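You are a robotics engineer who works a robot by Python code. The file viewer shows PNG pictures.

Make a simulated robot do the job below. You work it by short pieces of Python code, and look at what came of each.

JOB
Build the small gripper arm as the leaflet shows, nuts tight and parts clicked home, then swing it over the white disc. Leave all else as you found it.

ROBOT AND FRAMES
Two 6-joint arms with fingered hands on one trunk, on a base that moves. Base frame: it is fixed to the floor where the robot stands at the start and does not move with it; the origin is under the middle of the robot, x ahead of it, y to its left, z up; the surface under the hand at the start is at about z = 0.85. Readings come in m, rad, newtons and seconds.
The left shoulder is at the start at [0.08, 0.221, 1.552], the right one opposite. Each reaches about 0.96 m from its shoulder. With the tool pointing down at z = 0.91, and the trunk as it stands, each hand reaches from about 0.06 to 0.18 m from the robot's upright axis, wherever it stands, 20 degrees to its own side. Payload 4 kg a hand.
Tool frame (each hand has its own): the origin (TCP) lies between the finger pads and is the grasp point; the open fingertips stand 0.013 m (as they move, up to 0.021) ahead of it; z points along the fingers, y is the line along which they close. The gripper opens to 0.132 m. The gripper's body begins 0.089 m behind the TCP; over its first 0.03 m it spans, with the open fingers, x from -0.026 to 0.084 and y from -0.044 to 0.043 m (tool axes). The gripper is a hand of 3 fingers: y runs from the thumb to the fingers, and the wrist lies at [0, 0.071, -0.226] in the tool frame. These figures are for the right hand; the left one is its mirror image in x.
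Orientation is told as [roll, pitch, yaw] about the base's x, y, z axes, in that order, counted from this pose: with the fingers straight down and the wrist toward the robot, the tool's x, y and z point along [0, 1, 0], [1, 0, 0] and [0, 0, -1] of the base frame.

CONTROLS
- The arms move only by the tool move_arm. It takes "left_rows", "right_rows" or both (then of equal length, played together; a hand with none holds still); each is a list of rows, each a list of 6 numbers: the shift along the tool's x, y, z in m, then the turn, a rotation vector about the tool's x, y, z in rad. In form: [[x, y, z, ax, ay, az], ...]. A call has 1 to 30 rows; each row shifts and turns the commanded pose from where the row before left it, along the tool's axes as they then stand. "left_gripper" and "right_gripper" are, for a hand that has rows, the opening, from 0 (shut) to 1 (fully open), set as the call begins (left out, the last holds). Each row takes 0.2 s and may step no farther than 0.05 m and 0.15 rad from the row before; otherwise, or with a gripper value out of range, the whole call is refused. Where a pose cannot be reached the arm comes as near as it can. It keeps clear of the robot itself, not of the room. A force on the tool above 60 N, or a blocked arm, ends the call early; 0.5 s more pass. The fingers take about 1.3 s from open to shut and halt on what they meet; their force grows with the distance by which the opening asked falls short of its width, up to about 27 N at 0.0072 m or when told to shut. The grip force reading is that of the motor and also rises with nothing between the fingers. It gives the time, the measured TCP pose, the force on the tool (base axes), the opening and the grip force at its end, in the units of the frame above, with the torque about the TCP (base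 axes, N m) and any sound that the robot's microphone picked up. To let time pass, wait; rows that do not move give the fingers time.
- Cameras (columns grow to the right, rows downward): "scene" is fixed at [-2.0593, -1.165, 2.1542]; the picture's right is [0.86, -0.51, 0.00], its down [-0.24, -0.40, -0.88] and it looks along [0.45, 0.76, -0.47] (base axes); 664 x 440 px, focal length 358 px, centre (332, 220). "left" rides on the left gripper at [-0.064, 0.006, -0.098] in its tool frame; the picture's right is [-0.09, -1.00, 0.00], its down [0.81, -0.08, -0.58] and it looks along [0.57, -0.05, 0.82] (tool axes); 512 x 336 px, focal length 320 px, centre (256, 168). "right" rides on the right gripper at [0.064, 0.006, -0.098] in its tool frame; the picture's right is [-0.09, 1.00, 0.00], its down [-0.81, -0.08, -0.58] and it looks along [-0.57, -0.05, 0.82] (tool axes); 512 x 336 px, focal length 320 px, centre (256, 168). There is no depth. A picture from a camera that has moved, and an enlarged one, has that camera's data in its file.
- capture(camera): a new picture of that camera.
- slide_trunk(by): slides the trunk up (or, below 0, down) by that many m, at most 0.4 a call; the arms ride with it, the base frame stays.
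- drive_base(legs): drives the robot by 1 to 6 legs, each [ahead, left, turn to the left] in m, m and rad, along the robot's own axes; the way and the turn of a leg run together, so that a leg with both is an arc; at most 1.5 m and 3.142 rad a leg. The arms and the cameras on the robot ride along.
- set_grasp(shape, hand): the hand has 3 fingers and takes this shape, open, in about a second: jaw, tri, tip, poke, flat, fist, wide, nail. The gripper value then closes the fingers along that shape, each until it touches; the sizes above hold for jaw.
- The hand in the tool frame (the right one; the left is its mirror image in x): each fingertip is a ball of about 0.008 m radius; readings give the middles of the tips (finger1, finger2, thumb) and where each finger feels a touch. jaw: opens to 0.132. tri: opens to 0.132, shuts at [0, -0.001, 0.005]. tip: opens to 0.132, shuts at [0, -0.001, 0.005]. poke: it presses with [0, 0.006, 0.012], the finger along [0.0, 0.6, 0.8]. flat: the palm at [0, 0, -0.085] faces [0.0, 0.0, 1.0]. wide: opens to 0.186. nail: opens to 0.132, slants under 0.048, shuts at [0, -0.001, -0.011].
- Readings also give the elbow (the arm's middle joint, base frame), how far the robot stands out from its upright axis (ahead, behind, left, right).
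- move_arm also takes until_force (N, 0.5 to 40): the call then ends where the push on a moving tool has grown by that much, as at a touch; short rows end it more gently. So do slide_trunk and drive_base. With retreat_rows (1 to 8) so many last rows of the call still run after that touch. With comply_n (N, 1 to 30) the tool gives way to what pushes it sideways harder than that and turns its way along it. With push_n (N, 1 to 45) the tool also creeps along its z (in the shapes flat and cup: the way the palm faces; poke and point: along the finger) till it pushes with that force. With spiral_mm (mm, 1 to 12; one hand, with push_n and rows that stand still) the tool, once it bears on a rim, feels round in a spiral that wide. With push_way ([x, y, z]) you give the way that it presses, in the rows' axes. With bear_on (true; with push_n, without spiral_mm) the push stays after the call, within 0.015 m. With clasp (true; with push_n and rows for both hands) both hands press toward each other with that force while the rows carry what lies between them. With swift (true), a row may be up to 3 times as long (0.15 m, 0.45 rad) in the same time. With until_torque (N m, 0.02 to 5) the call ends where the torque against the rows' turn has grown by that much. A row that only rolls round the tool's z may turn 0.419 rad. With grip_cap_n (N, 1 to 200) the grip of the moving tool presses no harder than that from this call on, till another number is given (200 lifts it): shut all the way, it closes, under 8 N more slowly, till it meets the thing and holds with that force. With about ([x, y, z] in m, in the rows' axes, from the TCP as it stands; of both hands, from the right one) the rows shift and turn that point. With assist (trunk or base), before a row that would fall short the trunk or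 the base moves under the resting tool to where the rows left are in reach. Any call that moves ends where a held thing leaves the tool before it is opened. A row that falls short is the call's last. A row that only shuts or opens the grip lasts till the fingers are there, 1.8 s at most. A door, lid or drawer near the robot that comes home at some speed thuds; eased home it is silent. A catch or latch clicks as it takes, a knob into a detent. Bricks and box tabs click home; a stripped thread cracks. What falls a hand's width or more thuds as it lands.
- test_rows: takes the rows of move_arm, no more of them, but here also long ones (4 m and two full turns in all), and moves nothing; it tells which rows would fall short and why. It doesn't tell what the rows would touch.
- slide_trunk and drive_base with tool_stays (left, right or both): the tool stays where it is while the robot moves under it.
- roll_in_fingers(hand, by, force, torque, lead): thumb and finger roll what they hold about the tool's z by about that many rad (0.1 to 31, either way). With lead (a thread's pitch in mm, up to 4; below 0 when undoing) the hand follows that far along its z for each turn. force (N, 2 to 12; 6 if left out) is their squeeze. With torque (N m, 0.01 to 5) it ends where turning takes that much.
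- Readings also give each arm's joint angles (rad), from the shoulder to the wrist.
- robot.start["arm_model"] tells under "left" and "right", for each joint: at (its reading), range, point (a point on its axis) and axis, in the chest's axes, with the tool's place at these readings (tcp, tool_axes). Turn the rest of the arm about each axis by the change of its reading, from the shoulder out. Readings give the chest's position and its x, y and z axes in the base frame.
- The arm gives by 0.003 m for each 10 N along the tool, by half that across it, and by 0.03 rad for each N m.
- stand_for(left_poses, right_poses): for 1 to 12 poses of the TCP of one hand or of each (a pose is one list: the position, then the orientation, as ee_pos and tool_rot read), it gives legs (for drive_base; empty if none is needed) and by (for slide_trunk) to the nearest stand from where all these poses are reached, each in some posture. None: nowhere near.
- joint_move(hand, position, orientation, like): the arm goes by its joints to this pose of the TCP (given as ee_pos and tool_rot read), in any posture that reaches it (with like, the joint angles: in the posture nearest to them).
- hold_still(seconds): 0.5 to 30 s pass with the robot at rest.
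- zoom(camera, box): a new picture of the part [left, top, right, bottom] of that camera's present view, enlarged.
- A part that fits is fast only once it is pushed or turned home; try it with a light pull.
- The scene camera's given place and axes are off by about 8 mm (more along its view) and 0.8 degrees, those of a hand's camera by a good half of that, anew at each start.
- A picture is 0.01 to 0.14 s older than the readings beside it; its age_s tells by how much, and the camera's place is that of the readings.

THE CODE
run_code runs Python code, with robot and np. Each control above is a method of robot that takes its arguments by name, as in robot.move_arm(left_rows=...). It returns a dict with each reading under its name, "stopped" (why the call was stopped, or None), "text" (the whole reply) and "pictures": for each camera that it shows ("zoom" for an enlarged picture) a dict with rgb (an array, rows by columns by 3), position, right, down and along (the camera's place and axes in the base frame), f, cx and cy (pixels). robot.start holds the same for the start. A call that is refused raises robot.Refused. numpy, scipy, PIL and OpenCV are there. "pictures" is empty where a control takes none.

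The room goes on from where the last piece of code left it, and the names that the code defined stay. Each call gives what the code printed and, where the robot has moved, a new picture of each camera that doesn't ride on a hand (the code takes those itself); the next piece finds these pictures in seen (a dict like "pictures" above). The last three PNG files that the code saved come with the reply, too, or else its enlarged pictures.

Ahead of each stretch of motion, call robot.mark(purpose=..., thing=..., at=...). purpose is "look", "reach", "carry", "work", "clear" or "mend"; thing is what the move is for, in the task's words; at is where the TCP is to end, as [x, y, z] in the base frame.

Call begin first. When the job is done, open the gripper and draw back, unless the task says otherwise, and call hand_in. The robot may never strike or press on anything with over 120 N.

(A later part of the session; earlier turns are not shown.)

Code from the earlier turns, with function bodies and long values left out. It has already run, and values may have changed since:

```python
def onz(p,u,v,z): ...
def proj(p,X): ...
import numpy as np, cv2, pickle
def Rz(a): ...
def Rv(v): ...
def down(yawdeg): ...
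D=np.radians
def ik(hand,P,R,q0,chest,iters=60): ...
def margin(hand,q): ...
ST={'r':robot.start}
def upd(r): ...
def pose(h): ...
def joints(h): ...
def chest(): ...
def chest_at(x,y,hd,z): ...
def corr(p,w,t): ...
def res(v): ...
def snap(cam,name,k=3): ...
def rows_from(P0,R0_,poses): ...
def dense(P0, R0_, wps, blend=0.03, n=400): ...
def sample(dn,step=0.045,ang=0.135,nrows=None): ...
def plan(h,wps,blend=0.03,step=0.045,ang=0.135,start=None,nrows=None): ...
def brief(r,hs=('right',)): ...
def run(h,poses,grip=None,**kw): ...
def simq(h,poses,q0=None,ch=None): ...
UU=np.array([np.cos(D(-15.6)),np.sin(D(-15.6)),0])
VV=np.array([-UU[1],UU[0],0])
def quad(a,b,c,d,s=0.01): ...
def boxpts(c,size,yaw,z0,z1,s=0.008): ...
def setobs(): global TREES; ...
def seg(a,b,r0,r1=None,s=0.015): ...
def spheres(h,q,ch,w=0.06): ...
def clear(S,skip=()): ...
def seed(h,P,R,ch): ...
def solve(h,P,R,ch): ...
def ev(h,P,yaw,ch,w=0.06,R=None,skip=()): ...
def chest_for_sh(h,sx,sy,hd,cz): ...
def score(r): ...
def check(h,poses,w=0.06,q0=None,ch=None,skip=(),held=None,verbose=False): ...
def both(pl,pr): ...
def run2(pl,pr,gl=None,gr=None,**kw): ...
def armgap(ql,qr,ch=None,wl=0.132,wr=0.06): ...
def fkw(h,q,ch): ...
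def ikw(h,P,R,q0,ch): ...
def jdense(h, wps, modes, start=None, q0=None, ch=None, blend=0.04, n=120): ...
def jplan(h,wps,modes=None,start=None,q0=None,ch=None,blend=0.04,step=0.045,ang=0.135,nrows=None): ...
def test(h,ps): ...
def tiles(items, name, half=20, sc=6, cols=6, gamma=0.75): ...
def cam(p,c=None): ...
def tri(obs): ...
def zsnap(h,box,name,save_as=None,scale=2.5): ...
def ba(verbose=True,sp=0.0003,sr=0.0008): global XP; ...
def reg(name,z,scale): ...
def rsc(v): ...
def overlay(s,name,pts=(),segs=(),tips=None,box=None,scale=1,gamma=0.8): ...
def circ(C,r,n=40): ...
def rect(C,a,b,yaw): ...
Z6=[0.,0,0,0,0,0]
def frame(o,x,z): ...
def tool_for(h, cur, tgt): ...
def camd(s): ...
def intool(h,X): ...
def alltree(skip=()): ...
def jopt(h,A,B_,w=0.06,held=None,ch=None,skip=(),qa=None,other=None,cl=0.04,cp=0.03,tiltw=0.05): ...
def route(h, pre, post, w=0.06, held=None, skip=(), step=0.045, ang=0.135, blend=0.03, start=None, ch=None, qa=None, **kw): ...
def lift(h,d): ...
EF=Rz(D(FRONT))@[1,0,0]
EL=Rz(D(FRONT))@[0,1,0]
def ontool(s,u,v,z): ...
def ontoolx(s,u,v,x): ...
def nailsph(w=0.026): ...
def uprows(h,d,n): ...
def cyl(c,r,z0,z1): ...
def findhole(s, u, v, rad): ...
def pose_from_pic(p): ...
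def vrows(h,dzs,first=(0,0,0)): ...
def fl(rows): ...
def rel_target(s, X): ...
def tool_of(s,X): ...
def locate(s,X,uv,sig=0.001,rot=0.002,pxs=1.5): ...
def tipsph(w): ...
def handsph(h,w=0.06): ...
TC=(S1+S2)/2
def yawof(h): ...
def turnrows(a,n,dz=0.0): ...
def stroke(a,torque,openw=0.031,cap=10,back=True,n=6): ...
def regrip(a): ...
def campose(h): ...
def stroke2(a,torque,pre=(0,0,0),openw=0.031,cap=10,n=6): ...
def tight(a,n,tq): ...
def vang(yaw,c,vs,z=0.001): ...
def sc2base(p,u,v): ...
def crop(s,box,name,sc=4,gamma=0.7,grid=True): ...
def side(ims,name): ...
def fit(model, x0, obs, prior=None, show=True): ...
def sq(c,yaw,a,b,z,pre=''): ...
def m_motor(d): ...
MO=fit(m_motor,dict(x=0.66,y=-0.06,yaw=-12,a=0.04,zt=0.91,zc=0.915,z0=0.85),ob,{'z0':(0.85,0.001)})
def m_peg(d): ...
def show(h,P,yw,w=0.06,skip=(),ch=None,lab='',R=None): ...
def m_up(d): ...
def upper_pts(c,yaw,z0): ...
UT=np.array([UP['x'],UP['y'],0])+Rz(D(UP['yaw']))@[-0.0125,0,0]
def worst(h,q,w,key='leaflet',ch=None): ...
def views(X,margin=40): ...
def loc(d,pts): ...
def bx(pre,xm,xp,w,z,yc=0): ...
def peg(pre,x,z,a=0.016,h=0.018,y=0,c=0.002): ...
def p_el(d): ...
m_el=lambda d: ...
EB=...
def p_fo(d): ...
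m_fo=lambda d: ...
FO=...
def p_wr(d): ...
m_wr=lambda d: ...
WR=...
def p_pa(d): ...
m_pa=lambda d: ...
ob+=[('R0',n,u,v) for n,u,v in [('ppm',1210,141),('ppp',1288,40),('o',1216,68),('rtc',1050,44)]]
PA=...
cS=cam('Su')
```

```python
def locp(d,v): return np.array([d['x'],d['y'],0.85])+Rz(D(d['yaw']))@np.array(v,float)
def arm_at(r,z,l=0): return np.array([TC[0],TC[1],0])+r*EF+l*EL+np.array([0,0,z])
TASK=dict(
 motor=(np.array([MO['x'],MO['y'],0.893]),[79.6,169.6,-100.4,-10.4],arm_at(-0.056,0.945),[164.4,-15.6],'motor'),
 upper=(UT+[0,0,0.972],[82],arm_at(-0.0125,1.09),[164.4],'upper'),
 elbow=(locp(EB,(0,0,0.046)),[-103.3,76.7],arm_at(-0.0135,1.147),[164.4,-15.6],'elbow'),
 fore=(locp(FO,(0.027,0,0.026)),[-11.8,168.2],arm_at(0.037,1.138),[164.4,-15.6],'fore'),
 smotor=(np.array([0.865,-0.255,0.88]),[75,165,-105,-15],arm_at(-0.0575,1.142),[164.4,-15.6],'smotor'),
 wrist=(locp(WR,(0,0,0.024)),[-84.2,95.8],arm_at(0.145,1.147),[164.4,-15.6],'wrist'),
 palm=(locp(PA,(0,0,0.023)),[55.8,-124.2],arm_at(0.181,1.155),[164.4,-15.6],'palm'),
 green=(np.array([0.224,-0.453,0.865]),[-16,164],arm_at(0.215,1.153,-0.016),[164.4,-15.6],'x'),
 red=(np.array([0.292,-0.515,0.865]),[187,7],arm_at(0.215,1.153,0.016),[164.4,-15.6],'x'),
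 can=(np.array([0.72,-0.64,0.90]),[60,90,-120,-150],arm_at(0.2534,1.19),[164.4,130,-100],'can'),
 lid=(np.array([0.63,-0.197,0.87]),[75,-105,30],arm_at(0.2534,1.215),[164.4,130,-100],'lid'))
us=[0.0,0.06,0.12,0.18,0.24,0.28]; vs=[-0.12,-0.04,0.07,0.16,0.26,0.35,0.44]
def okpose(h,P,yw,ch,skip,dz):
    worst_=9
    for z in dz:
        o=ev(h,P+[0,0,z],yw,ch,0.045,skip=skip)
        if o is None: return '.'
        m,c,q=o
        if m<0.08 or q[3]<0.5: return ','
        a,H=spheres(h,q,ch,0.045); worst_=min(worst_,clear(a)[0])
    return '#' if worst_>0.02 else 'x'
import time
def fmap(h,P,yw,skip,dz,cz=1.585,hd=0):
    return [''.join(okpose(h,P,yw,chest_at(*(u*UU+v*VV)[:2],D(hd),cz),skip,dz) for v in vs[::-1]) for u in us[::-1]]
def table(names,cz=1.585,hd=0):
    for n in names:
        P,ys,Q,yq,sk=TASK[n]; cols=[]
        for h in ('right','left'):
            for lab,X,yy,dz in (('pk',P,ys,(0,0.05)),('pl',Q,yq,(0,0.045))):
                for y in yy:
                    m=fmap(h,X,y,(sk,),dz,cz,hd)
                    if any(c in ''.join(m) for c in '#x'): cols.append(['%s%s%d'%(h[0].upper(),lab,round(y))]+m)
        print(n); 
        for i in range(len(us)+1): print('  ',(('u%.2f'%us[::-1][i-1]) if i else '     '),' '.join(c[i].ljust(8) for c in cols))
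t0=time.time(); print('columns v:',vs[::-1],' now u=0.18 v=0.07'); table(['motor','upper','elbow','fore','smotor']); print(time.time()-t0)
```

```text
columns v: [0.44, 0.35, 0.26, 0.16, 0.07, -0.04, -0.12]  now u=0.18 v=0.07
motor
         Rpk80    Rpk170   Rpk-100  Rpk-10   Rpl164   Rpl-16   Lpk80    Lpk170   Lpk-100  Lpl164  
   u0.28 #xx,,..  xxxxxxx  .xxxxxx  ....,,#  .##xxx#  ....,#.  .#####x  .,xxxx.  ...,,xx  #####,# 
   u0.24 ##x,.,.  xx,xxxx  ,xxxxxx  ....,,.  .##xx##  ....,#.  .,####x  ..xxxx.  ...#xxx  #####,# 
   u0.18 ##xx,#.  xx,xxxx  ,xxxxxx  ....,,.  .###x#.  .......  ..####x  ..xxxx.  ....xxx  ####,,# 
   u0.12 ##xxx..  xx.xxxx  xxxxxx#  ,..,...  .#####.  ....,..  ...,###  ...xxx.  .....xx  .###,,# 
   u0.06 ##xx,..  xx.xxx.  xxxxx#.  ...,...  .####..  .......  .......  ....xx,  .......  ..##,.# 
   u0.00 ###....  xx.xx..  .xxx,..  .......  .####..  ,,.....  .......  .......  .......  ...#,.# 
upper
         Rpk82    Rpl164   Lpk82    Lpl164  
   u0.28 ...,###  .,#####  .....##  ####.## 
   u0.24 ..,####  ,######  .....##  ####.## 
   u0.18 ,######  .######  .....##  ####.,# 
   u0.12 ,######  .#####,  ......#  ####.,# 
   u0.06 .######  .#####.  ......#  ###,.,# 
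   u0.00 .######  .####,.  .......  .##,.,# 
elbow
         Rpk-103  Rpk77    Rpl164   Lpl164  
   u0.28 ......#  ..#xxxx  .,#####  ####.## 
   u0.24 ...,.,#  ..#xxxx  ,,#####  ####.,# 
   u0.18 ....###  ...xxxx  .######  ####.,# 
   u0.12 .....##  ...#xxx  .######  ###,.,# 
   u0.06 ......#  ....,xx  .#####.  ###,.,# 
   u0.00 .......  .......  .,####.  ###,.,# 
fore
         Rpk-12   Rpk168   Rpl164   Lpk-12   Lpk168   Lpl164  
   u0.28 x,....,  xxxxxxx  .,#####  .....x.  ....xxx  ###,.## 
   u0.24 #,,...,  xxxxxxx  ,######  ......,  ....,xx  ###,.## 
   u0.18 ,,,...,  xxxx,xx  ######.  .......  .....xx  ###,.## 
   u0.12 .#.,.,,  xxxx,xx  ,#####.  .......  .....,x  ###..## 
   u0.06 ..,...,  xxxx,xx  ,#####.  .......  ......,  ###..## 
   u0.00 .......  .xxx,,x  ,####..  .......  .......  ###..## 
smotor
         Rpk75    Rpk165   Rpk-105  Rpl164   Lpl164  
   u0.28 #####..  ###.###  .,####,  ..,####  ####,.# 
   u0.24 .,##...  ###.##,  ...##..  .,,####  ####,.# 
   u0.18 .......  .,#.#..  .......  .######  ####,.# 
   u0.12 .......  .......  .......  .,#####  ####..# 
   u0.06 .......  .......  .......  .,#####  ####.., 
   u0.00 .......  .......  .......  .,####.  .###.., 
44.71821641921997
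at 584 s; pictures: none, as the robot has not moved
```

```python
table(['wrist','palm','green','red','can','lid'])
```

```text
wrist
         Rpk-84   Rpk96    Rpl164   Lpl164  
   u0.28 ####...  ####...  ,####,.  ##,,### 
   u0.24 ###....  ###....  #####..  ##,.### 
   u0.18 .......  #,.....  #####..  ##..### 
   u0.12 .......  .......  #####..  ##..### 
   u0.06 .......  .......  #####..  ##..### 
   u0.00 .......  .......  ####...  ##..### 
palm
         Rpk56    Rpk-124  Rpl164   Lpk56    Lpk-124  Lpl164  
   u0.28 #xx..,.  xxxxxxx  #####..  ...###x  ....#xx  ##.,### 
   u0.24 #xx,,..  xxxxxxx  #####..  ....###  ....,xx  ##.,### 
   u0.18 #xx#,..  xxxxxx,  #####..  .......  ......#  #,.,### 
   u0.12 ###....  xxxxx,.  #####..  .......  .......  #,.,### 
   u0.06 .......  .,xx...  ####...  .......  .......  #,.,### 
   u0.00 .......  .......  ####...  .......  .......  #,.,### 
green
         Rpk-16   Rpk164   Rpl164   Lpk-16   Lpk164   Lpl164  
   u0.28 .......  .......  #####..  ......#  .......  #,.#### 
   u0.24 ..#####  .......  #####..  ......#  ......,  #,.#### 
   u0.18 ..#####  .......  ####,..  .......  ......#  #,.,### 
   u0.12 ..###,.  ..,,,,#  ####...  .......  ......#  #,.,### 
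   u0.06 ..##,.,  ..#####  ####...  .......  ......,  #..,### 
   u0.00 ..,#,,.  ..#####  ###....  .......  .......  #..,##, 
red
         Rpk187   Rpk7     Rpl164   Lpl164  
   u0.28 .......  ..xx###  #,###..  #,.#### 
   u0.24 .......  ..#####  #####..  #,.#### 
   u0.18 ..#####  ..#####  #####..  #,.#### 
   u0.12 ..,####  ..####,  ####...  #,.,### 
   u0.06 ...####  ...###.  ####...  #,.,### 
   u0.00 ...####  ...##,.  ####...  #..,### 
can
         Rpk60    Rpk90    Rpk-120  Rpk-150  Rpl164   Rpl130   Rpl-100  Lpl164   Lpl130   Lpl-100 
   u0.28 ....###  ...####  .....##  ....###  ,,###..  .......  ,####..  #.,####  ,#,,,.,  ....,## 
   u0.24 ....,##  ....###  .....##  .....##  ,,##,..  ...,...  ,####..  #..####  ,##,,,,  ....,## 
   u0.18 .......  .....##  ......,  .....,#  ####...  ..,#...  ,####..  #..####  ####,,#  ...,,## 
   u0.12 .......  .......  .......  .......  ####...  ,,,,...  ####...  ,..####  #######  ...,### 
   u0.06 .......  .......  .......  .......  ####...  ,##....  ####...  ,..####  #######  ..,,### 
   u0.00 .......  .......  .......  .......  ###....  ###....  ###....  ,..###,  ######.  ,,,###. 
lid
         Rpk75    Rpk-105  Rpk30    Rpl164   Rpl130   Rpl-100  Lpk75    Lpk-105  Lpk30    Lpl164   Lpl130   Lpl-100 
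   u0.28 xxxxx..  .,xxxxx  xxx,..,  ,,,##..  .......  ,####..  ...#xxx  .....xx  ....#xx  #..,,##  ,,.,...  ....,## 
   u0.24 xxxxx,,  ,,xxxxx  xxx,,.,  .,###..  ...,...  ,####..  ...,xxx  .....xx  ....,xx  #..####  ,,,,,,,  ....,## 
   u0.18 xxxxxxx  xxxxxxx  xxx.,,.  ,###...  ...,...  ,####..  ....,xx  ......x  ......x  ,..####  ###,,,#  ....,## 
   u0.12 xxxxxx.  ,xxxxxx  xxx,...  ####...  ,,,#...  ,###...  ......,  .......  .......  ,..####  #######  ...,,## 
   u0.06 xxxxx..  .,xxxxx  .,xx,..  ####...  ,,#....  ,###...  .......  .......  .......  ,..####  #######  ...,### 
   u0.00 .,x,...  ...,,..  .......  ###....  ###....  ###....  .......  .......  .......  ,..###,  ######.  ..,###.
at 584 s; pictures: none, as the robot has not moved
```

```python
def score(h,P,yw,ch,skip,dz,w=0.045):
    out=[9,9,9]
    for z in dz:
        o=ev(h,P+[0,0,z],yw,ch,w,skip=skip)
        if o is None: return [-1,-1,-1]
        m,c,q=o; a,H=spheres(h,q,ch,w); out=[min(out[0],m),min(out[1],q[3]),min(out[2],clear(a)[0])]
    return out
print(ST['r']['robot x, y, heading'], np.array(ST['r']['robot x, y, heading'][:2])@np.array([UU[:2],VV[:2]]).T)
for cz in (1.585,1.55):
  for u in (0.18,0.21,0.24):
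    for v in (0.09,0.12,0.15):
        ch=chest_at(*(u*UU+v*VV)[:2],0,cz)
        S=[score('left',TASK['motor'][0],79.6,ch,('motor',),(0,0.06)),score('left',TASK['motor'][2],164.4,ch,(),(0,0.06)),score('right',TASK['upper'][0],82,ch,('upper',),(0,0.06)),score('right',TASK['upper'][2],164.4,ch,(),(0,0.06)),score('right',TASK['elbow'][0],-103.3,ch,('elbow',),(0,0.06)),score('right',TASK['elbow'][2],164.4,ch,(),(0,0.05))]
        q=ev('left',TASK['motor'][2],164.4,ch)
        print(cz,u,v,' | '.join('%.2f %.2f %.3f'%tuple(s) for s in S),'j7 %.2f'%q[2][6] if q else '')
```

```text
[0.1885, 0.0184, -0.002] [0.1766 0.0684]
1.585 0.18 0.09 0.70 1.06 0.074 | 0.12 1.59 0.083 | 0.44 1.94 0.039 | 0.34 1.71 0.078 | 0.08 0.57 0.047 | 0.24 1.81 0.096 j7 -2.85
1.585 0.18 0.12 0.74 1.02 0.081 | 0.20 1.56 0.083 | 0.37 1.89 0.040 | 0.34 1.79 0.076 | -1.00 -1.00 -1.000 | 0.23 1.90 0.092 j7 -2.75
1.585 0.18 0.15 0.79 0.96 0.087 | 0.28 1.53 0.082 | 0.31 1.83 0.040 | 0.34 1.87 0.076 | -1.00 -1.00 -1.000 | 0.22 1.98 0.091 j7 -2.66
1.585 0.21 0.09 0.69 1.19 0.076 | 0.14 1.67 0.083 | 0.35 1.98 0.040 | 0.30 1.76 0.070 | 0.02 0.77 0.029 | 0.20 1.87 0.082 j7 -2.82
1.585 0.21 0.12 0.73 1.15 0.082 | 0.23 1.65 0.083 | 0.28 1.93 0.040 | 0.30 1.85 0.069 | 0.04 0.56 0.047 | 0.19 1.95 0.079 j7 -2.72
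1.585 0.21 0.15 0.78 1.10 0.088 | 0.31 1.62 0.082 | 0.23 1.87 0.041 | 0.30 1.93 0.069 | -1.00 -1.00 -1.000 | 0.19 2.03 0.077 j7 -2.63
1.585 0.24 0.09 0.68 1.30 0.077 | 0.16 1.74 0.083 | 0.25 2.01 0.041 | 0.26 1.81 0.064 | -1.00 -1.00 -1.000 | 0.16 1.92 0.069 j7 -2.80
1.585 0.24 0.12 0.73 1.26 0.084 | 0.26 1.72 0.082 | 0.18 1.96 0.041 | 0.26 1.89 0.062 | -1.00 -1.00 -1.000 | 0.15 2.00 0.067 j7 -2.69
1.585 0.24 0.15 0.77 1.21 0.090 | 0.35 1.69 0.082 | 0.13 1.90 0.042 | 0.26 1.97 0.062 | 0.02 0.51 0.052 | 0.15 2.08 0.064 j7 -2.59
1.55 0.18 0.09 0.61 1.21 0.072 | 0.10 1.69 0.083 | 0.37 2.04 0.040 | 0.26 1.77 0.057 | -1.00 -1.00 -1.000 | 0.16 1.87 0.068 j7 -2.87
1.55 0.18 0.12 0.66 1.17 0.079 | 0.18 1.67 0.083 | 0.33 1.99 0.040 | 0.26 1.86 0.056 | -1.00 -1.00 -1.000 | 0.15 1.95 0.064 j7 -2.78
1.55 0.18 0.15 0.70 1.12 0.085 | 0.25 1.64 0.082 | 0.28 1.93 0.040 | 0.25 1.94 0.056 | 0.04 0.19 0.045 | 0.14 2.03 0.061 j7 -2.70
1.55 0.21 0.09 0.60 1.33 0.074 | 0.12 1.78 0.083 | 0.31 2.08 0.040 | 0.22 1.83 0.050 | -1.00 -1.00 -1.000 | 0.12 1.92 0.053 j7 -2.85
1.55 0.21 0.12 0.65 1.29 0.081 | 0.20 1.75 0.083 | 0.25 2.03 0.041 | 0.22 1.91 0.048 | -1.00 -1.00 -1.000 | 0.11 2.01 0.050 j7 -2.76
1.55 0.21 0.15 0.69 1.24 0.087 | 0.28 1.72 0.082 | 0.20 1.97 0.041 | 0.21 1.99 0.048 | -1.00 -1.00 -1.000 | 0.10 2.09 0.046 j7 -2.67
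1.55 0.24 0.09 0.60 1.43 0.076 | 0.14 1.85 0.083 | 0.22 2.11 0.041 | 0.18 1.88 0.040 | -1.00 -1.00 -1.000 | 0.08 1.97 0.039 j7 -2.82
1.55 0.24 0.12 0.65 1.39 0.083 | 0.23 1.83 0.083 | 0.16 2.06 0.042 | 0.18 1.96 0.036 | -1.00 -1.00 -1.000 | 0.07 2.06 0.037 j7 -2.72
1.55 0.24 0.15 0.69 1.35 0.089 | 0.31 1.80 0.082 | 0.11 2.00 0.042 | 0.18 2.04 0.036 | -1.00 -1.00 -1.000 | 0.06 2.14 0.033 j7 -2.63
at 584 s; pictures: none, as the robot has not moved
```

```python
for cz in (1.585,):
  for u in (0.14,0.16,0.18,0.20):
    for v in (0.01,-0.02,-0.05,-0.08,-0.11):
        ch=chest_at(*(u*UU+v*VV)[:2],0,cz)
        S=[score('right',TASK['motor'][0],79.6,ch,('motor',),(0,0.05)),score('right',TASK['motor'][2],164.4,ch,(),(0,0.06)),score('right',TASK['upper'][0],82,ch,('upper',),(0,0.06)),score('right',TASK['upper'][2],164.4,ch,(),(0,0.06)),score('right',TASK['elbow'][0],-103.3,ch,('elbow',),(0,0.06)),score('right',TASK['elbow'][2],164.4,ch,(),(0,0.05))]
        q=ev('right',TASK['upper'][0],82,ch)
        print(cz,u,v,' | '.join('%.2f %.2f %.3f'%tuple(s) for s in S),'j7 %.2f'%q[2][6] if q else '')
```

```text
1.585 0.14 0.01 0.14 0.68 0.018 | 0.75 1.08 0.027 | 0.41 1.99 0.039 | 0.44 1.35 0.102 | 0.13 0.75 0.041 | 0.34 1.47 0.123 j7 -2.15
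1.585 0.14 -0.02 0.17 0.40 0.038 | 0.76 0.93 0.032 | 0.38 2.01 0.040 | 0.47 1.22 0.111 | 0.13 0.86 0.038 | 0.37 1.35 0.132 j7 -2.05
1.585 0.14 -0.05 -1.00 -1.00 -1.000 | 0.72 0.75 0.040 | 0.36 2.03 0.041 | 0.50 1.08 0.123 | 0.14 0.95 0.041 | 0.41 1.21 0.143 j7 -1.94
1.585 0.14 -0.08 -1.00 -1.00 -1.000 | 0.41 0.45 0.056 | 0.35 2.04 0.042 | 0.55 0.90 0.139 | 0.16 1.02 0.047 | 0.45 1.06 0.158 j7 -1.83
1.585 0.14 -0.11 -1.00 -1.00 -1.000 | -1.00 -1.00 -1.000 | 0.34 2.05 0.044 | 0.61 0.65 0.160 | 0.18 1.08 0.055 | 0.51 0.86 0.177 j7 -1.71
1.585 0.16 0.01 0.10 0.79 0.011 | 0.71 1.13 0.023 | 0.38 2.02 0.039 | 0.41 1.40 0.096 | 0.09 0.86 0.030 | 0.31 1.51 0.117 j7 -2.19
1.585 0.16 -0.02 0.12 0.60 0.026 | 0.73 1.00 0.028 | 0.35 2.04 0.040 | 0.43 1.27 0.105 | 0.10 0.96 0.029 | 0.34 1.39 0.126 j7 -2.07
1.585 0.16 -0.05 -1.00 -1.00 -1.000 | 0.75 0.83 0.035 | 0.33 2.06 0.041 | 0.47 1.13 0.116 | 0.11 1.04 0.033 | 0.37 1.26 0.137 j7 -1.95
1.585 0.16 -0.08 -1.00 -1.00 -1.000 | 0.55 0.59 0.048 | 0.31 2.08 0.042 | 0.51 0.96 0.131 | 0.13 1.11 0.040 | 0.41 1.11 0.151 j7 -1.83
1.585 0.16 -0.11 -1.00 -1.00 -1.000 | -1.00 -1.00 -1.000 | 0.31 2.08 0.044 | 0.57 0.74 0.151 | 0.16 1.16 0.049 | 0.47 0.93 0.169 j7 -1.70
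1.585 0.18 0.01 0.07 0.88 0.007 | 0.68 1.18 0.020 | 0.34 2.05 0.039 | 0.38 1.44 0.091 | 0.06 0.96 0.021 | 0.28 1.55 0.112 j7 -2.23
1.585 0.18 -0.02 0.08 0.72 0.019 | 0.70 1.05 0.024 | 0.32 2.07 0.040 | 0.40 1.32 0.099 | 0.07 1.05 0.021 | 0.31 1.44 0.121 j7 -2.10
1.585 0.18 -0.05 0.12 0.45 0.040 | 0.72 0.90 0.031 | 0.29 2.09 0.041 | 0.43 1.18 0.110 | 0.08 1.12 0.026 | 0.34 1.31 0.131 j7 -1.97
1.585 0.18 -0.08 -1.00 -1.00 -1.000 | 0.65 0.69 0.042 | 0.28 2.11 0.042 | 0.47 1.02 0.124 | 0.11 1.19 0.034 | 0.38 1.16 0.145 j7 -1.83
1.585 0.18 -0.11 -1.00 -1.00 -1.000 | -1.00 -1.00 -1.000 | 0.28 2.11 0.044 | 0.53 0.82 0.144 | 0.14 1.24 0.044 | 0.43 0.99 0.162 j7 -1.69
1.585 0.2 0.01 0.03 0.96 0.003 | 0.65 1.22 0.017 | 0.32 2.07 0.039 | 0.35 1.48 0.085 | 0.03 1.04 0.013 | 0.25 1.59 0.104 j7 -2.28
1.585 0.2 -0.02 0.05 0.81 0.015 | 0.66 1.10 0.022 | 0.29 2.10 0.039 | 0.37 1.36 0.094 | 0.04 1.13 0.014 | 0.28 1.47 0.115 j7 -2.14
1.585 0.2 -0.05 0.08 0.61 0.031 | 0.68 0.95 0.028 | 0.27 2.12 0.040 | 0.40 1.23 0.104 | 0.06 1.20 0.019 | 0.31 1.35 0.126 j7 -1.99
1.585 0.2 -0.08 -1.00 -1.00 -1.000 | 0.71 0.76 0.038 | 0.25 2.13 0.042 | 0.44 1.07 0.118 | 0.09 1.26 0.027 | 0.35 1.21 0.139 j7 -1.83
1.585 0.2 -0.11 -1.00 -1.00 -1.000 | 0.40 0.44 0.056 | 0.25 2.14 0.044 | 0.49 0.88 0.137 | 0.12 1.30 0.038 | 0.40 1.04 0.155 j7 -1.67
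at 584 s; pictures: none, as the robot has not moved
```

```python
BB=0.14*UU-0.004*VV; b0=np.array(ST['r']['robot x, y, heading']); dv=np.r_[BB[:2]-b0[:2],0]; print(BB,dv)
HM=np.array([MO['x'],MO['y'],0.947])
P,R=pose('right')
pre=[(P+R@[0.006,0,-0.012],R),(P+R@[0.008,0,-0.04],down(68))]
ps=route('right',pre,[(HM-dv+[-0.02,0.005,0.012],down(79.6)),(HM-dv,down(79.6))],w=0.034,step=0.035)
q=check('right',ps,0.034,skip=('nutB','tt'),verbose=True); test('right',ps)
ql=joints('left')
for t in (0,0.25,0.5,0.75,1):
    ch=(chest()[0]+dv*t,chest()[1]); a,H=spheres('right',q,ch,0.034); al,Hl=spheres('left',ql,ch,0.132); print(t,clear(a),clear(H),clear(al),clear(Hl))
chB=(chest()[0]+dv,chest()[1])
for n in ('motor','upper','elbow'):
    for dz in (0,0.06):
        qq=ev('right',TASK[n][2]+[0,0,dz],164.4,chB)[2]; print(n,'gap',round(armgap(ql,qq,chB),3))
```

```text
[ 0.1338 -0.0415  0.    ] [-0.0547 -0.0599  0.    ]
0 [0.6363 0.1262 0.9377] [-0.77  0.58  0.    0.73 -0.24 -1.97 -0.36] m0.03 c0.007 shoulder e0.0000
1 [0.6409 0.1456 0.9579] [-0.8   0.56  0.    0.85 -0.29 -1.99 -0.47] m0.02 c0.018 shoulder e0.0000
2 [0.6517 0.1781 0.9624] [-0.83  0.6   0.    0.8  -0.31 -1.89 -0.53] m0.12 c0.024 shoulder e0.0000
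3 [0.6657 0.2054 0.9702] [-0.84  0.64  0.    0.75 -0.34 -1.8  -0.61] m0.21 c0.027 shoulder e0.0000
4 [0.6926 0.2145 0.9803] [-0.82  0.68  0.    0.71 -0.39 -1.7  -0.73] m0.30 c0.032 shoulder e0.0000
5 [0.722  0.1982 0.9868] [-0.78  0.7   0.    0.7  -0.44 -1.66 -0.83] m0.35 c0.031 shoulder e0.0000
6 [0.7437 0.1713 0.989 ] [-0.73  0.69  0.    0.71 -0.48 -1.65 -0.89] m0.36 c0.026 shoulder e0.0000
7 [0.7588 0.1401 0.9888] [-0.68  0.68  0.    0.74 -0.51 -1.66 -0.94] m0.35 c0.036 shoulder e0.0000
8 [0.7674 0.1066 0.9867] [-0.63  0.65  0.    0.78 -0.54 -1.68 -0.98] m0.33 c0.030 shoulder e0.0000
9 [0.7681 0.0722 0.9827] [-0.59  0.61  0.    0.83 -0.56 -1.72 -1.  ] m0.29 c0.034 shoulder e0.0000
10 [0.7573 0.0402 0.9763] [-0.56  0.56  0.    0.9  -0.57 -1.78 -1.  ] m0.22 c0.035 shoulder e0.0000
11 [0.7326 0.018  0.9679] [-0.55  0.49  0.    0.98 -0.56 -1.86 -0.97] m0.14 c0.027 shoulder e0.0000
12 [0.7082 0.0078 0.9559] [-0.55  0.44  0.    1.02 -0.54 -1.92 -0.91] m0.09 c0.027 shoulder e0.0000
13 [0.718  0.0042 0.947 ] [-0.53  0.48  0.    0.94 -0.53 -1.87 -0.89] m0.14 c0.028 shoulder e0.0000
right: 14 rows, ikerr 0.0000, margin 0.02 @1, clear 0.007 shoulder @0, dq 0.21
  test: every row is in reach
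0 (np.float64(0.0422788366470293), 'leaflet') (np.float64(0.027909424789868287), 'shoulder') (np.float64(0.26188442951426194), 'leaflet') (np.float64(0.21546079329984857), 'handle')
0.25 (np.float64(0.040645905926860404), 'leaflet') (np.float64(0.030535445665008668), 'motor') (np.float64(0.25426501753933906), 'leaflet') (np.float64(0.20018394247975344), 'handle')
0.5 (np.float64(0.03902107973402382), 'leaflet') (np.float64(0.02247465465157853), 'motor') (np.float64(0.24781503370222535), 'leaflet') (np.float64(0.18582345857568577), 'handle')
0.75 (np.float64(0.03743183855623228), 'leaflet') (np.float64(0.02103404844611112), 'motor') (np.float64(0.24261052124546234), 'leaflet') (np.float64(0.17259686778371167), 'handle')
1 (np.float64(0.03568110349101582), 'leaflet') (np.float64(0.02296606907694243), 'motor') (np.float64(0.23871769479102795), 'leaflet') (np.float64(0.16076939925605407), 'handle')
motor gap 0.125
motor gap 0.105
upper gap 0.069
upper gap 0.087
elbow gap 0.087
elbow gap 0.091
at 584 s; pictures: scene
```

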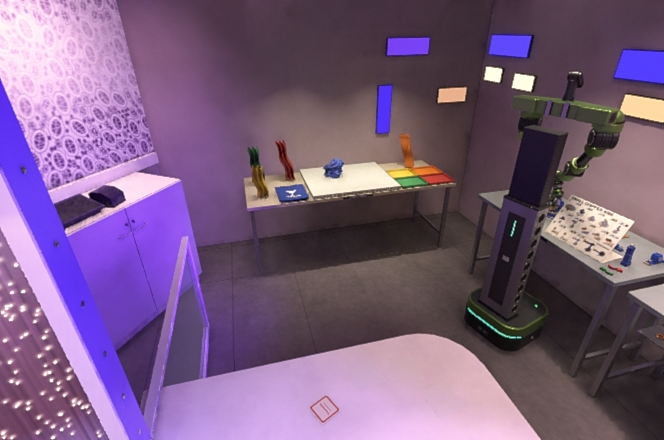

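```python
P,R=pose('right')
robot.mark(purpose='clear',thing='second brass nut',at=[0.636,0.122,0.945])
ps0=[(P,R),(P+R@[0.005,0,-0.006],down(64)),(P+R@[0.0065,-0.002,-0.018],down(70)),(P+R@[0.0065,-0.005,-0.028],down(76))]
check('right',ps0,0.034,skip=('nutB','tt'))
ps1=plan('right',[([0.640,0.08,0.957],down(90)),([0.675,0.025,0.953],down(90)),(HM-dv,down(79.6))],start=ps0[-1],step=0.035)
check('right',ps0+ps1,0.034,skip=('nutB','tt'),verbose=True); test('right',ps0+ps1)
```

```text
right: 4 rows, ikerr 0.0000, margin 0.02 @3, clear -0.001 shoulder @0, dq 0.13
0 [0.6412 0.1234 0.9179] [-0.76  0.65  0.    0.55 -0.21 -1.87 -0.31] m0.14 c-0.001 shoulder e0.0000
1 [0.6368 0.1258 0.9239] [-0.77  0.61  0.    0.64 -0.23 -1.91 -0.35] m0.10 c0.005 shoulder e0.0000
2 [0.6346 0.1248 0.9359] [-0.78  0.56  0.    0.77 -0.3  -1.96 -0.46] m0.05 c0.012 shoulder e0.0000
3 [0.6332 0.1222 0.9459] [-0.79  0.51  0.    0.87 -0.36 -1.99 -0.57] m0.02 c0.016 shoulder e0.0000
4 [0.6354 0.1085 0.9495] [-0.78  0.46  0.    0.96 -0.42 -1.99 -0.68] m0.02 c0.013 shoulder e0.0000
5 [0.6416 0.0823 0.955 ] [-0.75  0.39  0.    1.09 -0.51 -1.97 -0.86] m0.04 c0.004 shoulder e0.0000
6 [0.6578 0.0521 0.955 ] [-0.69  0.36  0.    1.14 -0.56 -1.94 -0.96] m0.07 c-0.006 shoulder e0.0000
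7 [0.6798 0.0262 0.9522] [-0.62  0.37  0.    1.11 -0.57 -1.9  -0.99] m0.10 c0.012 shoulder e0.0000
8 [0.7042 0.0109 0.9489] [-0.56  0.43  0.    1.01 -0.55 -1.88 -0.94] m0.12 c0.024 shoulder e0.0000
9 [0.718  0.0042 0.947 ] [-0.53  0.48  0.    0.94 -0.53 -1.87 -0.89] m0.14 c0.028 shoulder e0.0000
right: 10 rows, ikerr 0.0000, margin 0.02 @4, clear -0.006 shoulder @6, dq 0.18
  test: every row is in reach
at 584 s; pictures: scene
```

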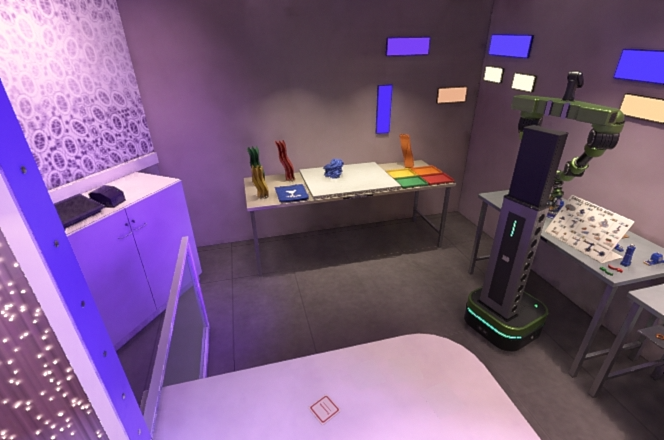

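```python
ps0=[(P,R),(P+R@[0.005,0,-0.006],down(65)),(P+R@[0.0065,-0.002,-0.017],down(72)),(P+R@[0.007,-0.006,-0.026],down(79))]
ps1=plan('right',[([0.628,0.07,0.95],down(95)),([0.648,0.012,0.95],down(95)),([0.69,-0.002,0.948],down(86)),(HM-dv,down(79.6))],start=ps0[-1],step=0.035,blend=0.025)
check('right',ps0+ps1,0.034,skip=('nutB','tt'),verbose=True); test('right',ps0+ps1)
```

```text
0 [0.6412 0.1234 0.9179] [-0.76  0.65  0.    0.55 -0.21 -1.87 -0.31] m0.14 c-0.001 shoulder e0.0000
1 [0.6368 0.1258 0.9239] [-0.77  0.6   0.    0.65 -0.24 -1.91 -0.36] m0.10 c0.006 shoulder e0.0000
2 [0.6346 0.1248 0.9349] [-0.79  0.55  0.    0.77 -0.31 -1.95 -0.49] m0.06 c0.013 shoulder e0.0000
3 [0.6323 0.1215 0.9439] [-0.8   0.5   0.    0.88 -0.39 -1.97 -0.62] m0.04 c0.019 shoulder e0.0000
4 [0.6311 0.1073 0.9456] [-0.79  0.45  0.    0.98 -0.44 -1.97 -0.72] m0.03 c0.019 shoulder e0.0000
5 [0.6292 0.0834 0.9484] [-0.78  0.36  0.    1.12 -0.52 -1.95 -0.89] m0.05 c0.018 shoulder e0.0000
6 [0.6346 0.0512 0.95  ] [-0.73  0.29  0.    1.23 -0.58 -1.92 -1.02] m0.08 c0.013 shoulder e0.0000
7 [0.648  0.0208 0.9498] [-0.66  0.26  0.    1.27 -0.6  -1.9  -1.07] m0.11 c0.021 leaflet e0.0000
8 [0.6754 0.0032 0.9487] [-0.59  0.32  0.    1.19 -0.59 -1.89 -1.04] m0.12 c0.021 leaflet e0.0000
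9 [0.7035 0.0011 0.9475] [-0.55  0.41  0.    1.04 -0.56 -1.88 -0.95] m0.13 c0.032 leaflet e0.0000
10 [0.718  0.0042 0.947 ] [-0.53  0.48  0.    0.94 -0.53 -1.87 -0.89] m0.14 c0.028 shoulder e0.0000
right: 11 rows, ikerr 0.0000, margin 0.03 @4, clear -0.001 shoulder @0, dq 0.17
  test: every row is in reach
at 584 s; pictures: scene
```

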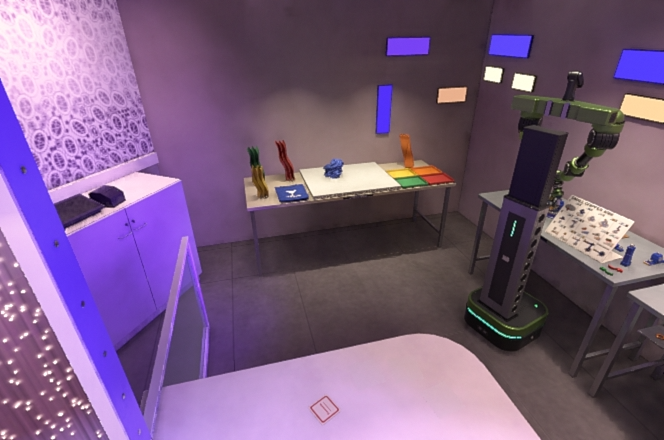

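```python
robot.mark(purpose='reach',thing='large motor',at=[float(MO['x']),float(MO['y']),0.893])
r=run('right',ps0+ps1,grip=0.034/0.132)
assert not r['stopped']
r=brief(robot.drive_base(legs=[[float(dv[0]),float(dv[1]),0.0]]),('left','right'))
print(r['robot x, y, heading'],r['chest position'])
snap('right','R16'); snap('left','L7');
```

```text
> right joints allow a turn about the tool's z of: [4.014, -2.094]
 t=587.4 right pos [0.7142, 0.0053, 0.9464] rpy [-0.1 -0.1 78.7] F [-0.4, 0.1, -0.1] M [0.02, 0.02, 0.01] w 0.0344 gf 0.1
 t=589.4 left pos [0.7338, 0.283, 1.0794] rpy [  0.2  -0.1 149.9] F [1.0, 0.8, 0.6] M [-0.01, 0.0, 0.0] w 0.132 gf 0.1
 t=589.4 right pos [0.6619, -0.0543, 0.9456] rpy [ 0.   0.  78.7] F [0.9, 0.2, 0.6] M [-0.02, -0.01, -0.01] w 0.0344 gf 0.1
[0.1301, -0.0407, 0.005] [0.1373, -0.037, 1.5826]
at 589 s; pictures: scene, R16.png, L7.png
```

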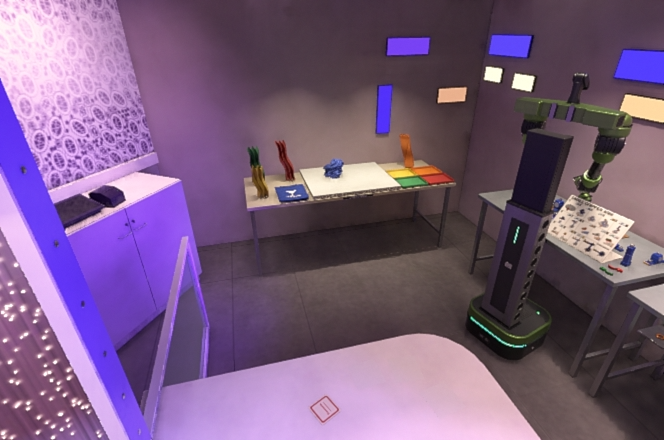

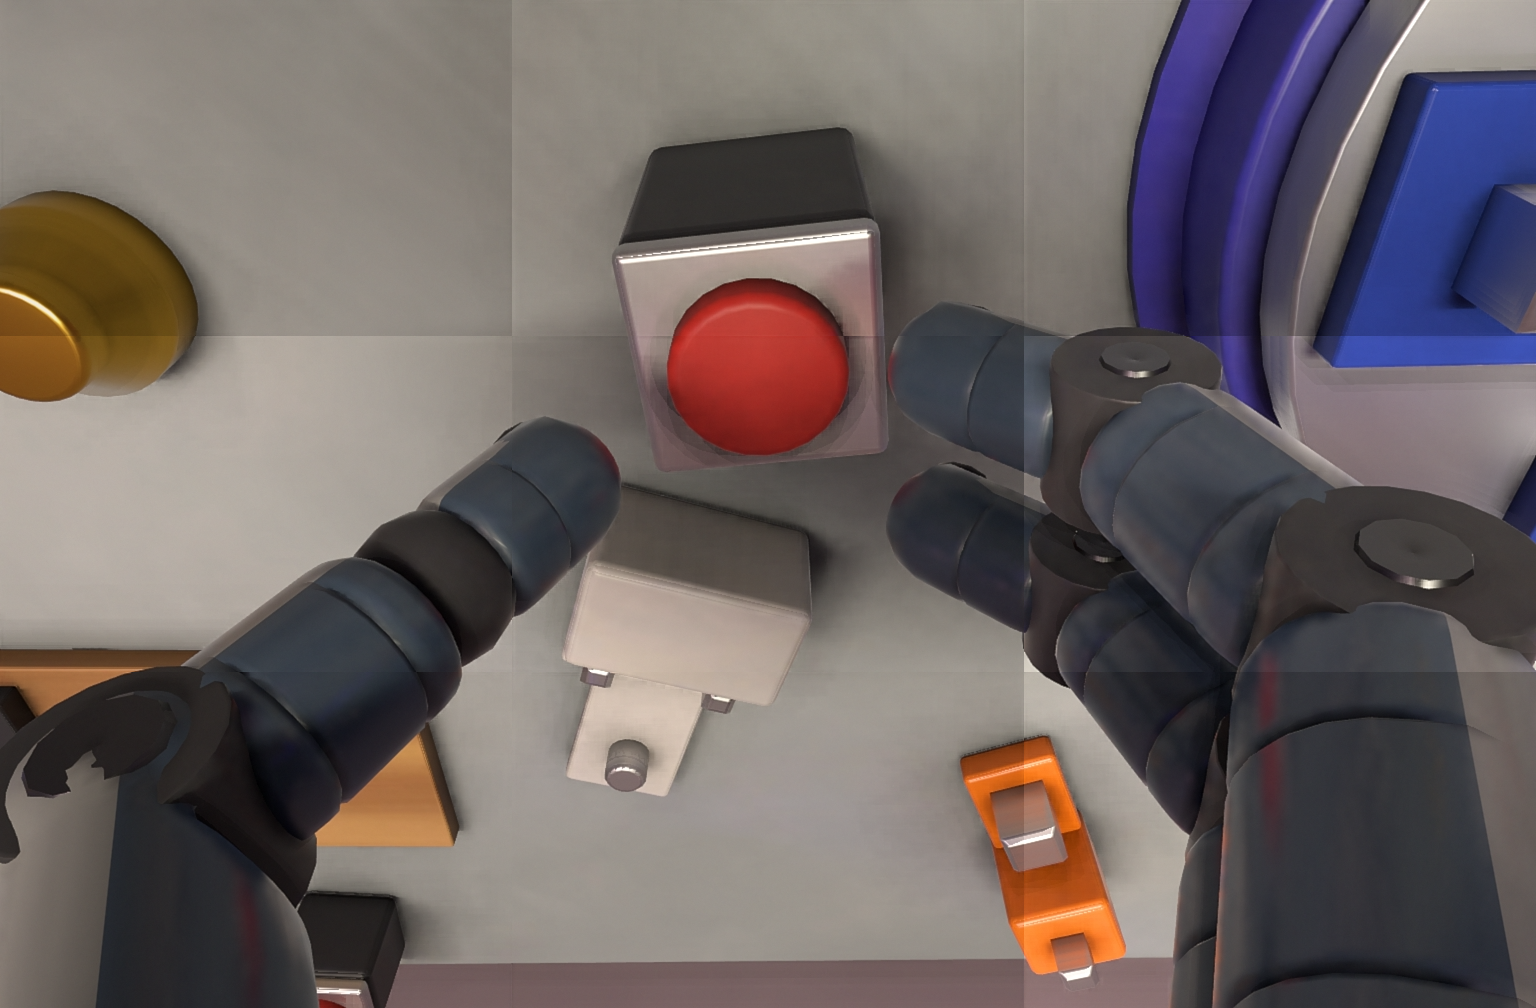

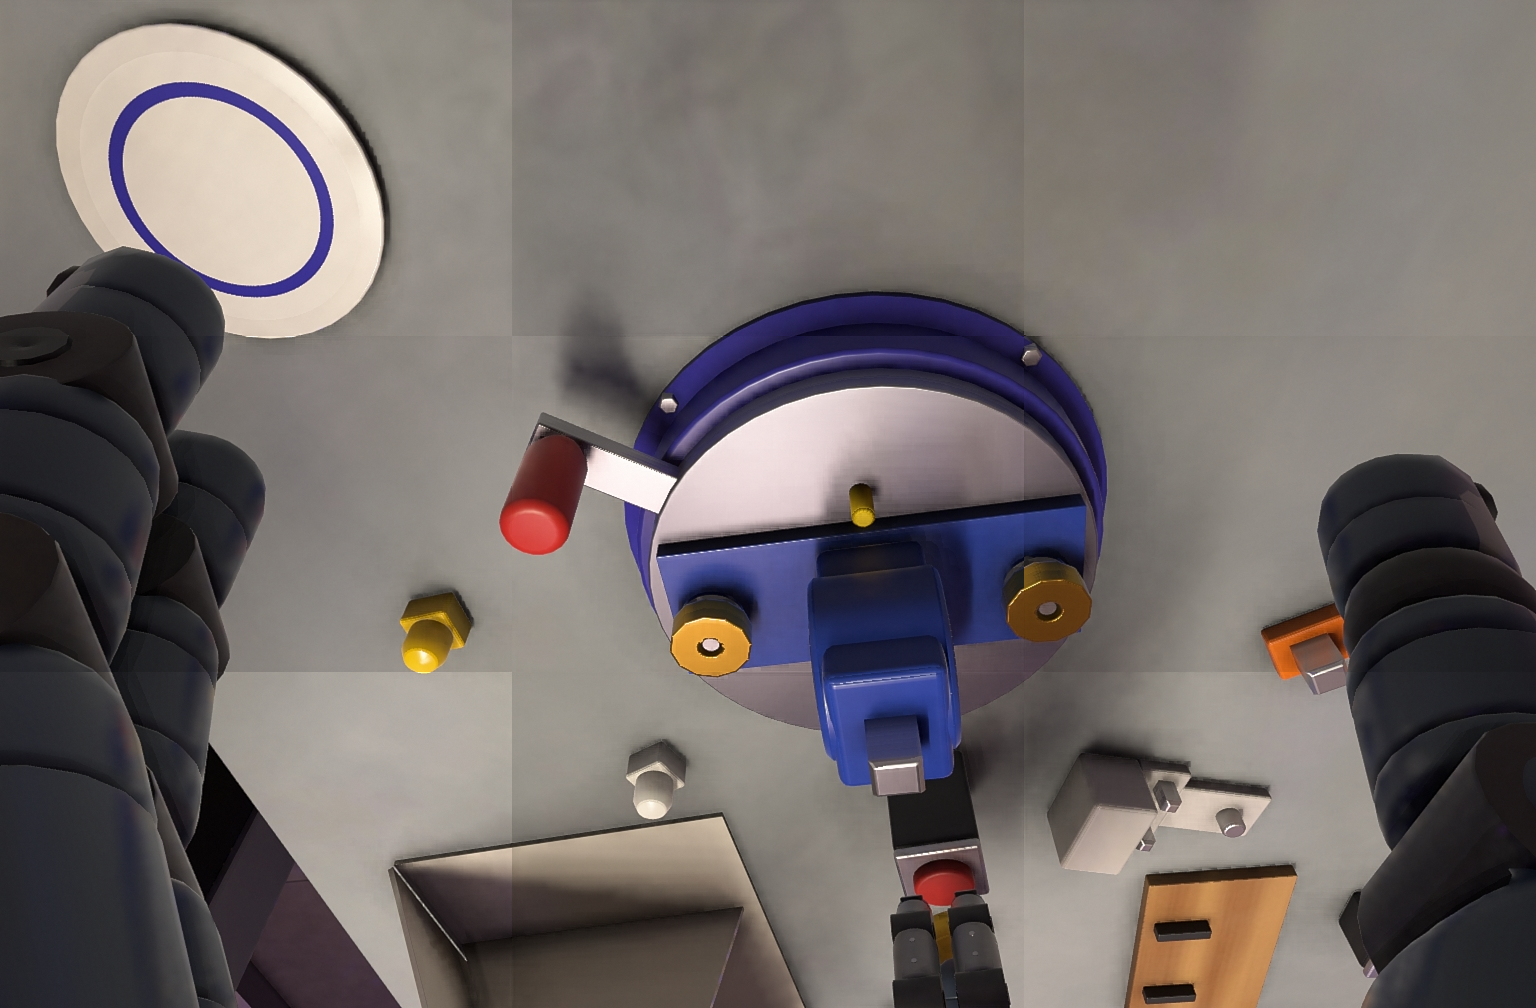

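```python
ob=[('R16','tmm',612.5,254),('R16','tmp',879,227),('R16','tpp',890,451),('R16','tpm',658,474),('R16','bmm',650,149),('R16','bmp',852,126),('R16','cap',758,378)]
MO2=fit(m_motor,dict(MO),ob,{'z0':(0.85,0.0005)})
Rg=down(MO2['yaw']+90); G=np.array([MO2['x'],MO2['y'],0.891])
ps=plan('right',[(G+[0,0,0.035],Rg),(G,Rg)],blend=0.01,step=0.02)
check('right',ps,0.058,skip=('motor',),verbose=True); test('right',ps)
```

```text
{'x': '0.6640(0.0002)', 'y': '-0.0547(0.0001)', 'yaw': '-10.35(0.18)', 'a': '0.0394(0.0002)', 'zt': '0.9054(0.0006)', 'zc': '0.9114(0.0006)', 'z0': '0.8500(0.0005)'}
  res [0.3 1.4 2.5 0.8 0.2 0.1 1.2]
0 [ 0.6631 -0.0545  0.9343] [-0.53  0.48  0.    0.89 -0.52 -1.84 -0.87] m0.17 c0.030 leaflet e0.0000
1 [ 0.664  -0.0547  0.9155] [-0.53  0.51  0.    0.78 -0.52 -1.77 -0.83] m0.24 c0.025 leaflet e0.0000
2 [ 0.664  -0.0547  0.8995] [-0.53  0.55  0.    0.67 -0.51 -1.7  -0.8 ] m0.30 c0.022 leaflet e0.0000
3 [ 0.664  -0.0547  0.891 ] [-0.53  0.58  0.    0.6  -0.51 -1.66 -0.77] m0.35 c0.022 leaflet e0.0000
right: 4 rows, ikerr 0.0000, margin 0.17 @0, clear 0.022 leaflet @3, dq 0.11
  test: every row is in reach
at 589 s; pictures: scene
```

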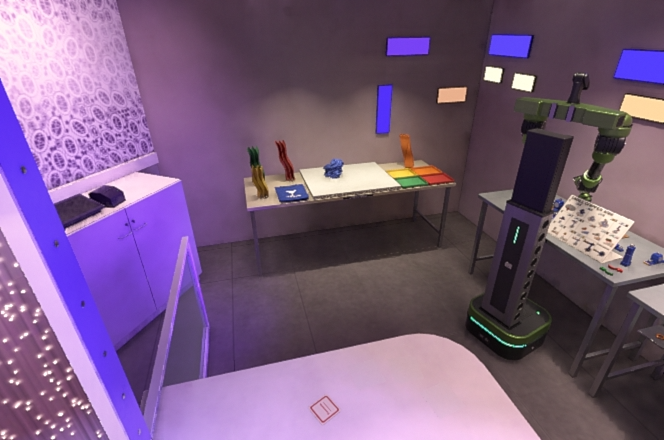

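```python
ps=plan('right',[(G+[0,0,0.035],Rg),(G,Rg)],blend=0.01,step=0.013)
r=run('right',ps,grip=0.058/0.132)
assert not r['stopped']
r=brief(robot.move_arm(right_rows=[Z6],right_gripper=0.0,grip_cap_n=200)); print(r['right_fingertips'])
snap('right','R17');
```

```text
> right joints allow a turn about the tool's z of: [0.175, -2.094]
 t=591.1 right pos [0.6634, -0.0559, 0.8916] rpy [-0.2 -0.5 79.8] F [0.6, 0.0, -0.3] M [0.0, 0.02, 0.0] w 0.0579 gf 0.1
  > right joints allow a turn about the tool's z of: [0.175, -2.094]
 t=592.7 right pos [0.6635, -0.056, 0.8913] rpy [-0.2 -0.5 79.6] F [-0.5, -1.0, 1.0] M [0.02, -0.01, 0.02] w 0.0354 gf 27.1
    {'right_mean force': [0.08, -0.13, 0.15], 'right_touch': [[0.0122, 0.0208, 0.005], [-0.011, 0.0199, 0.0046], [-0.0002, -0.02, 0.0028]]}
[[0.0123, 0.0255, 0.0047], [-0.0125, 0.0248, 0.0048], [-0.0006, -0.0243, 0.0039]]
at 593 s; pictures: scene, R17.png
```

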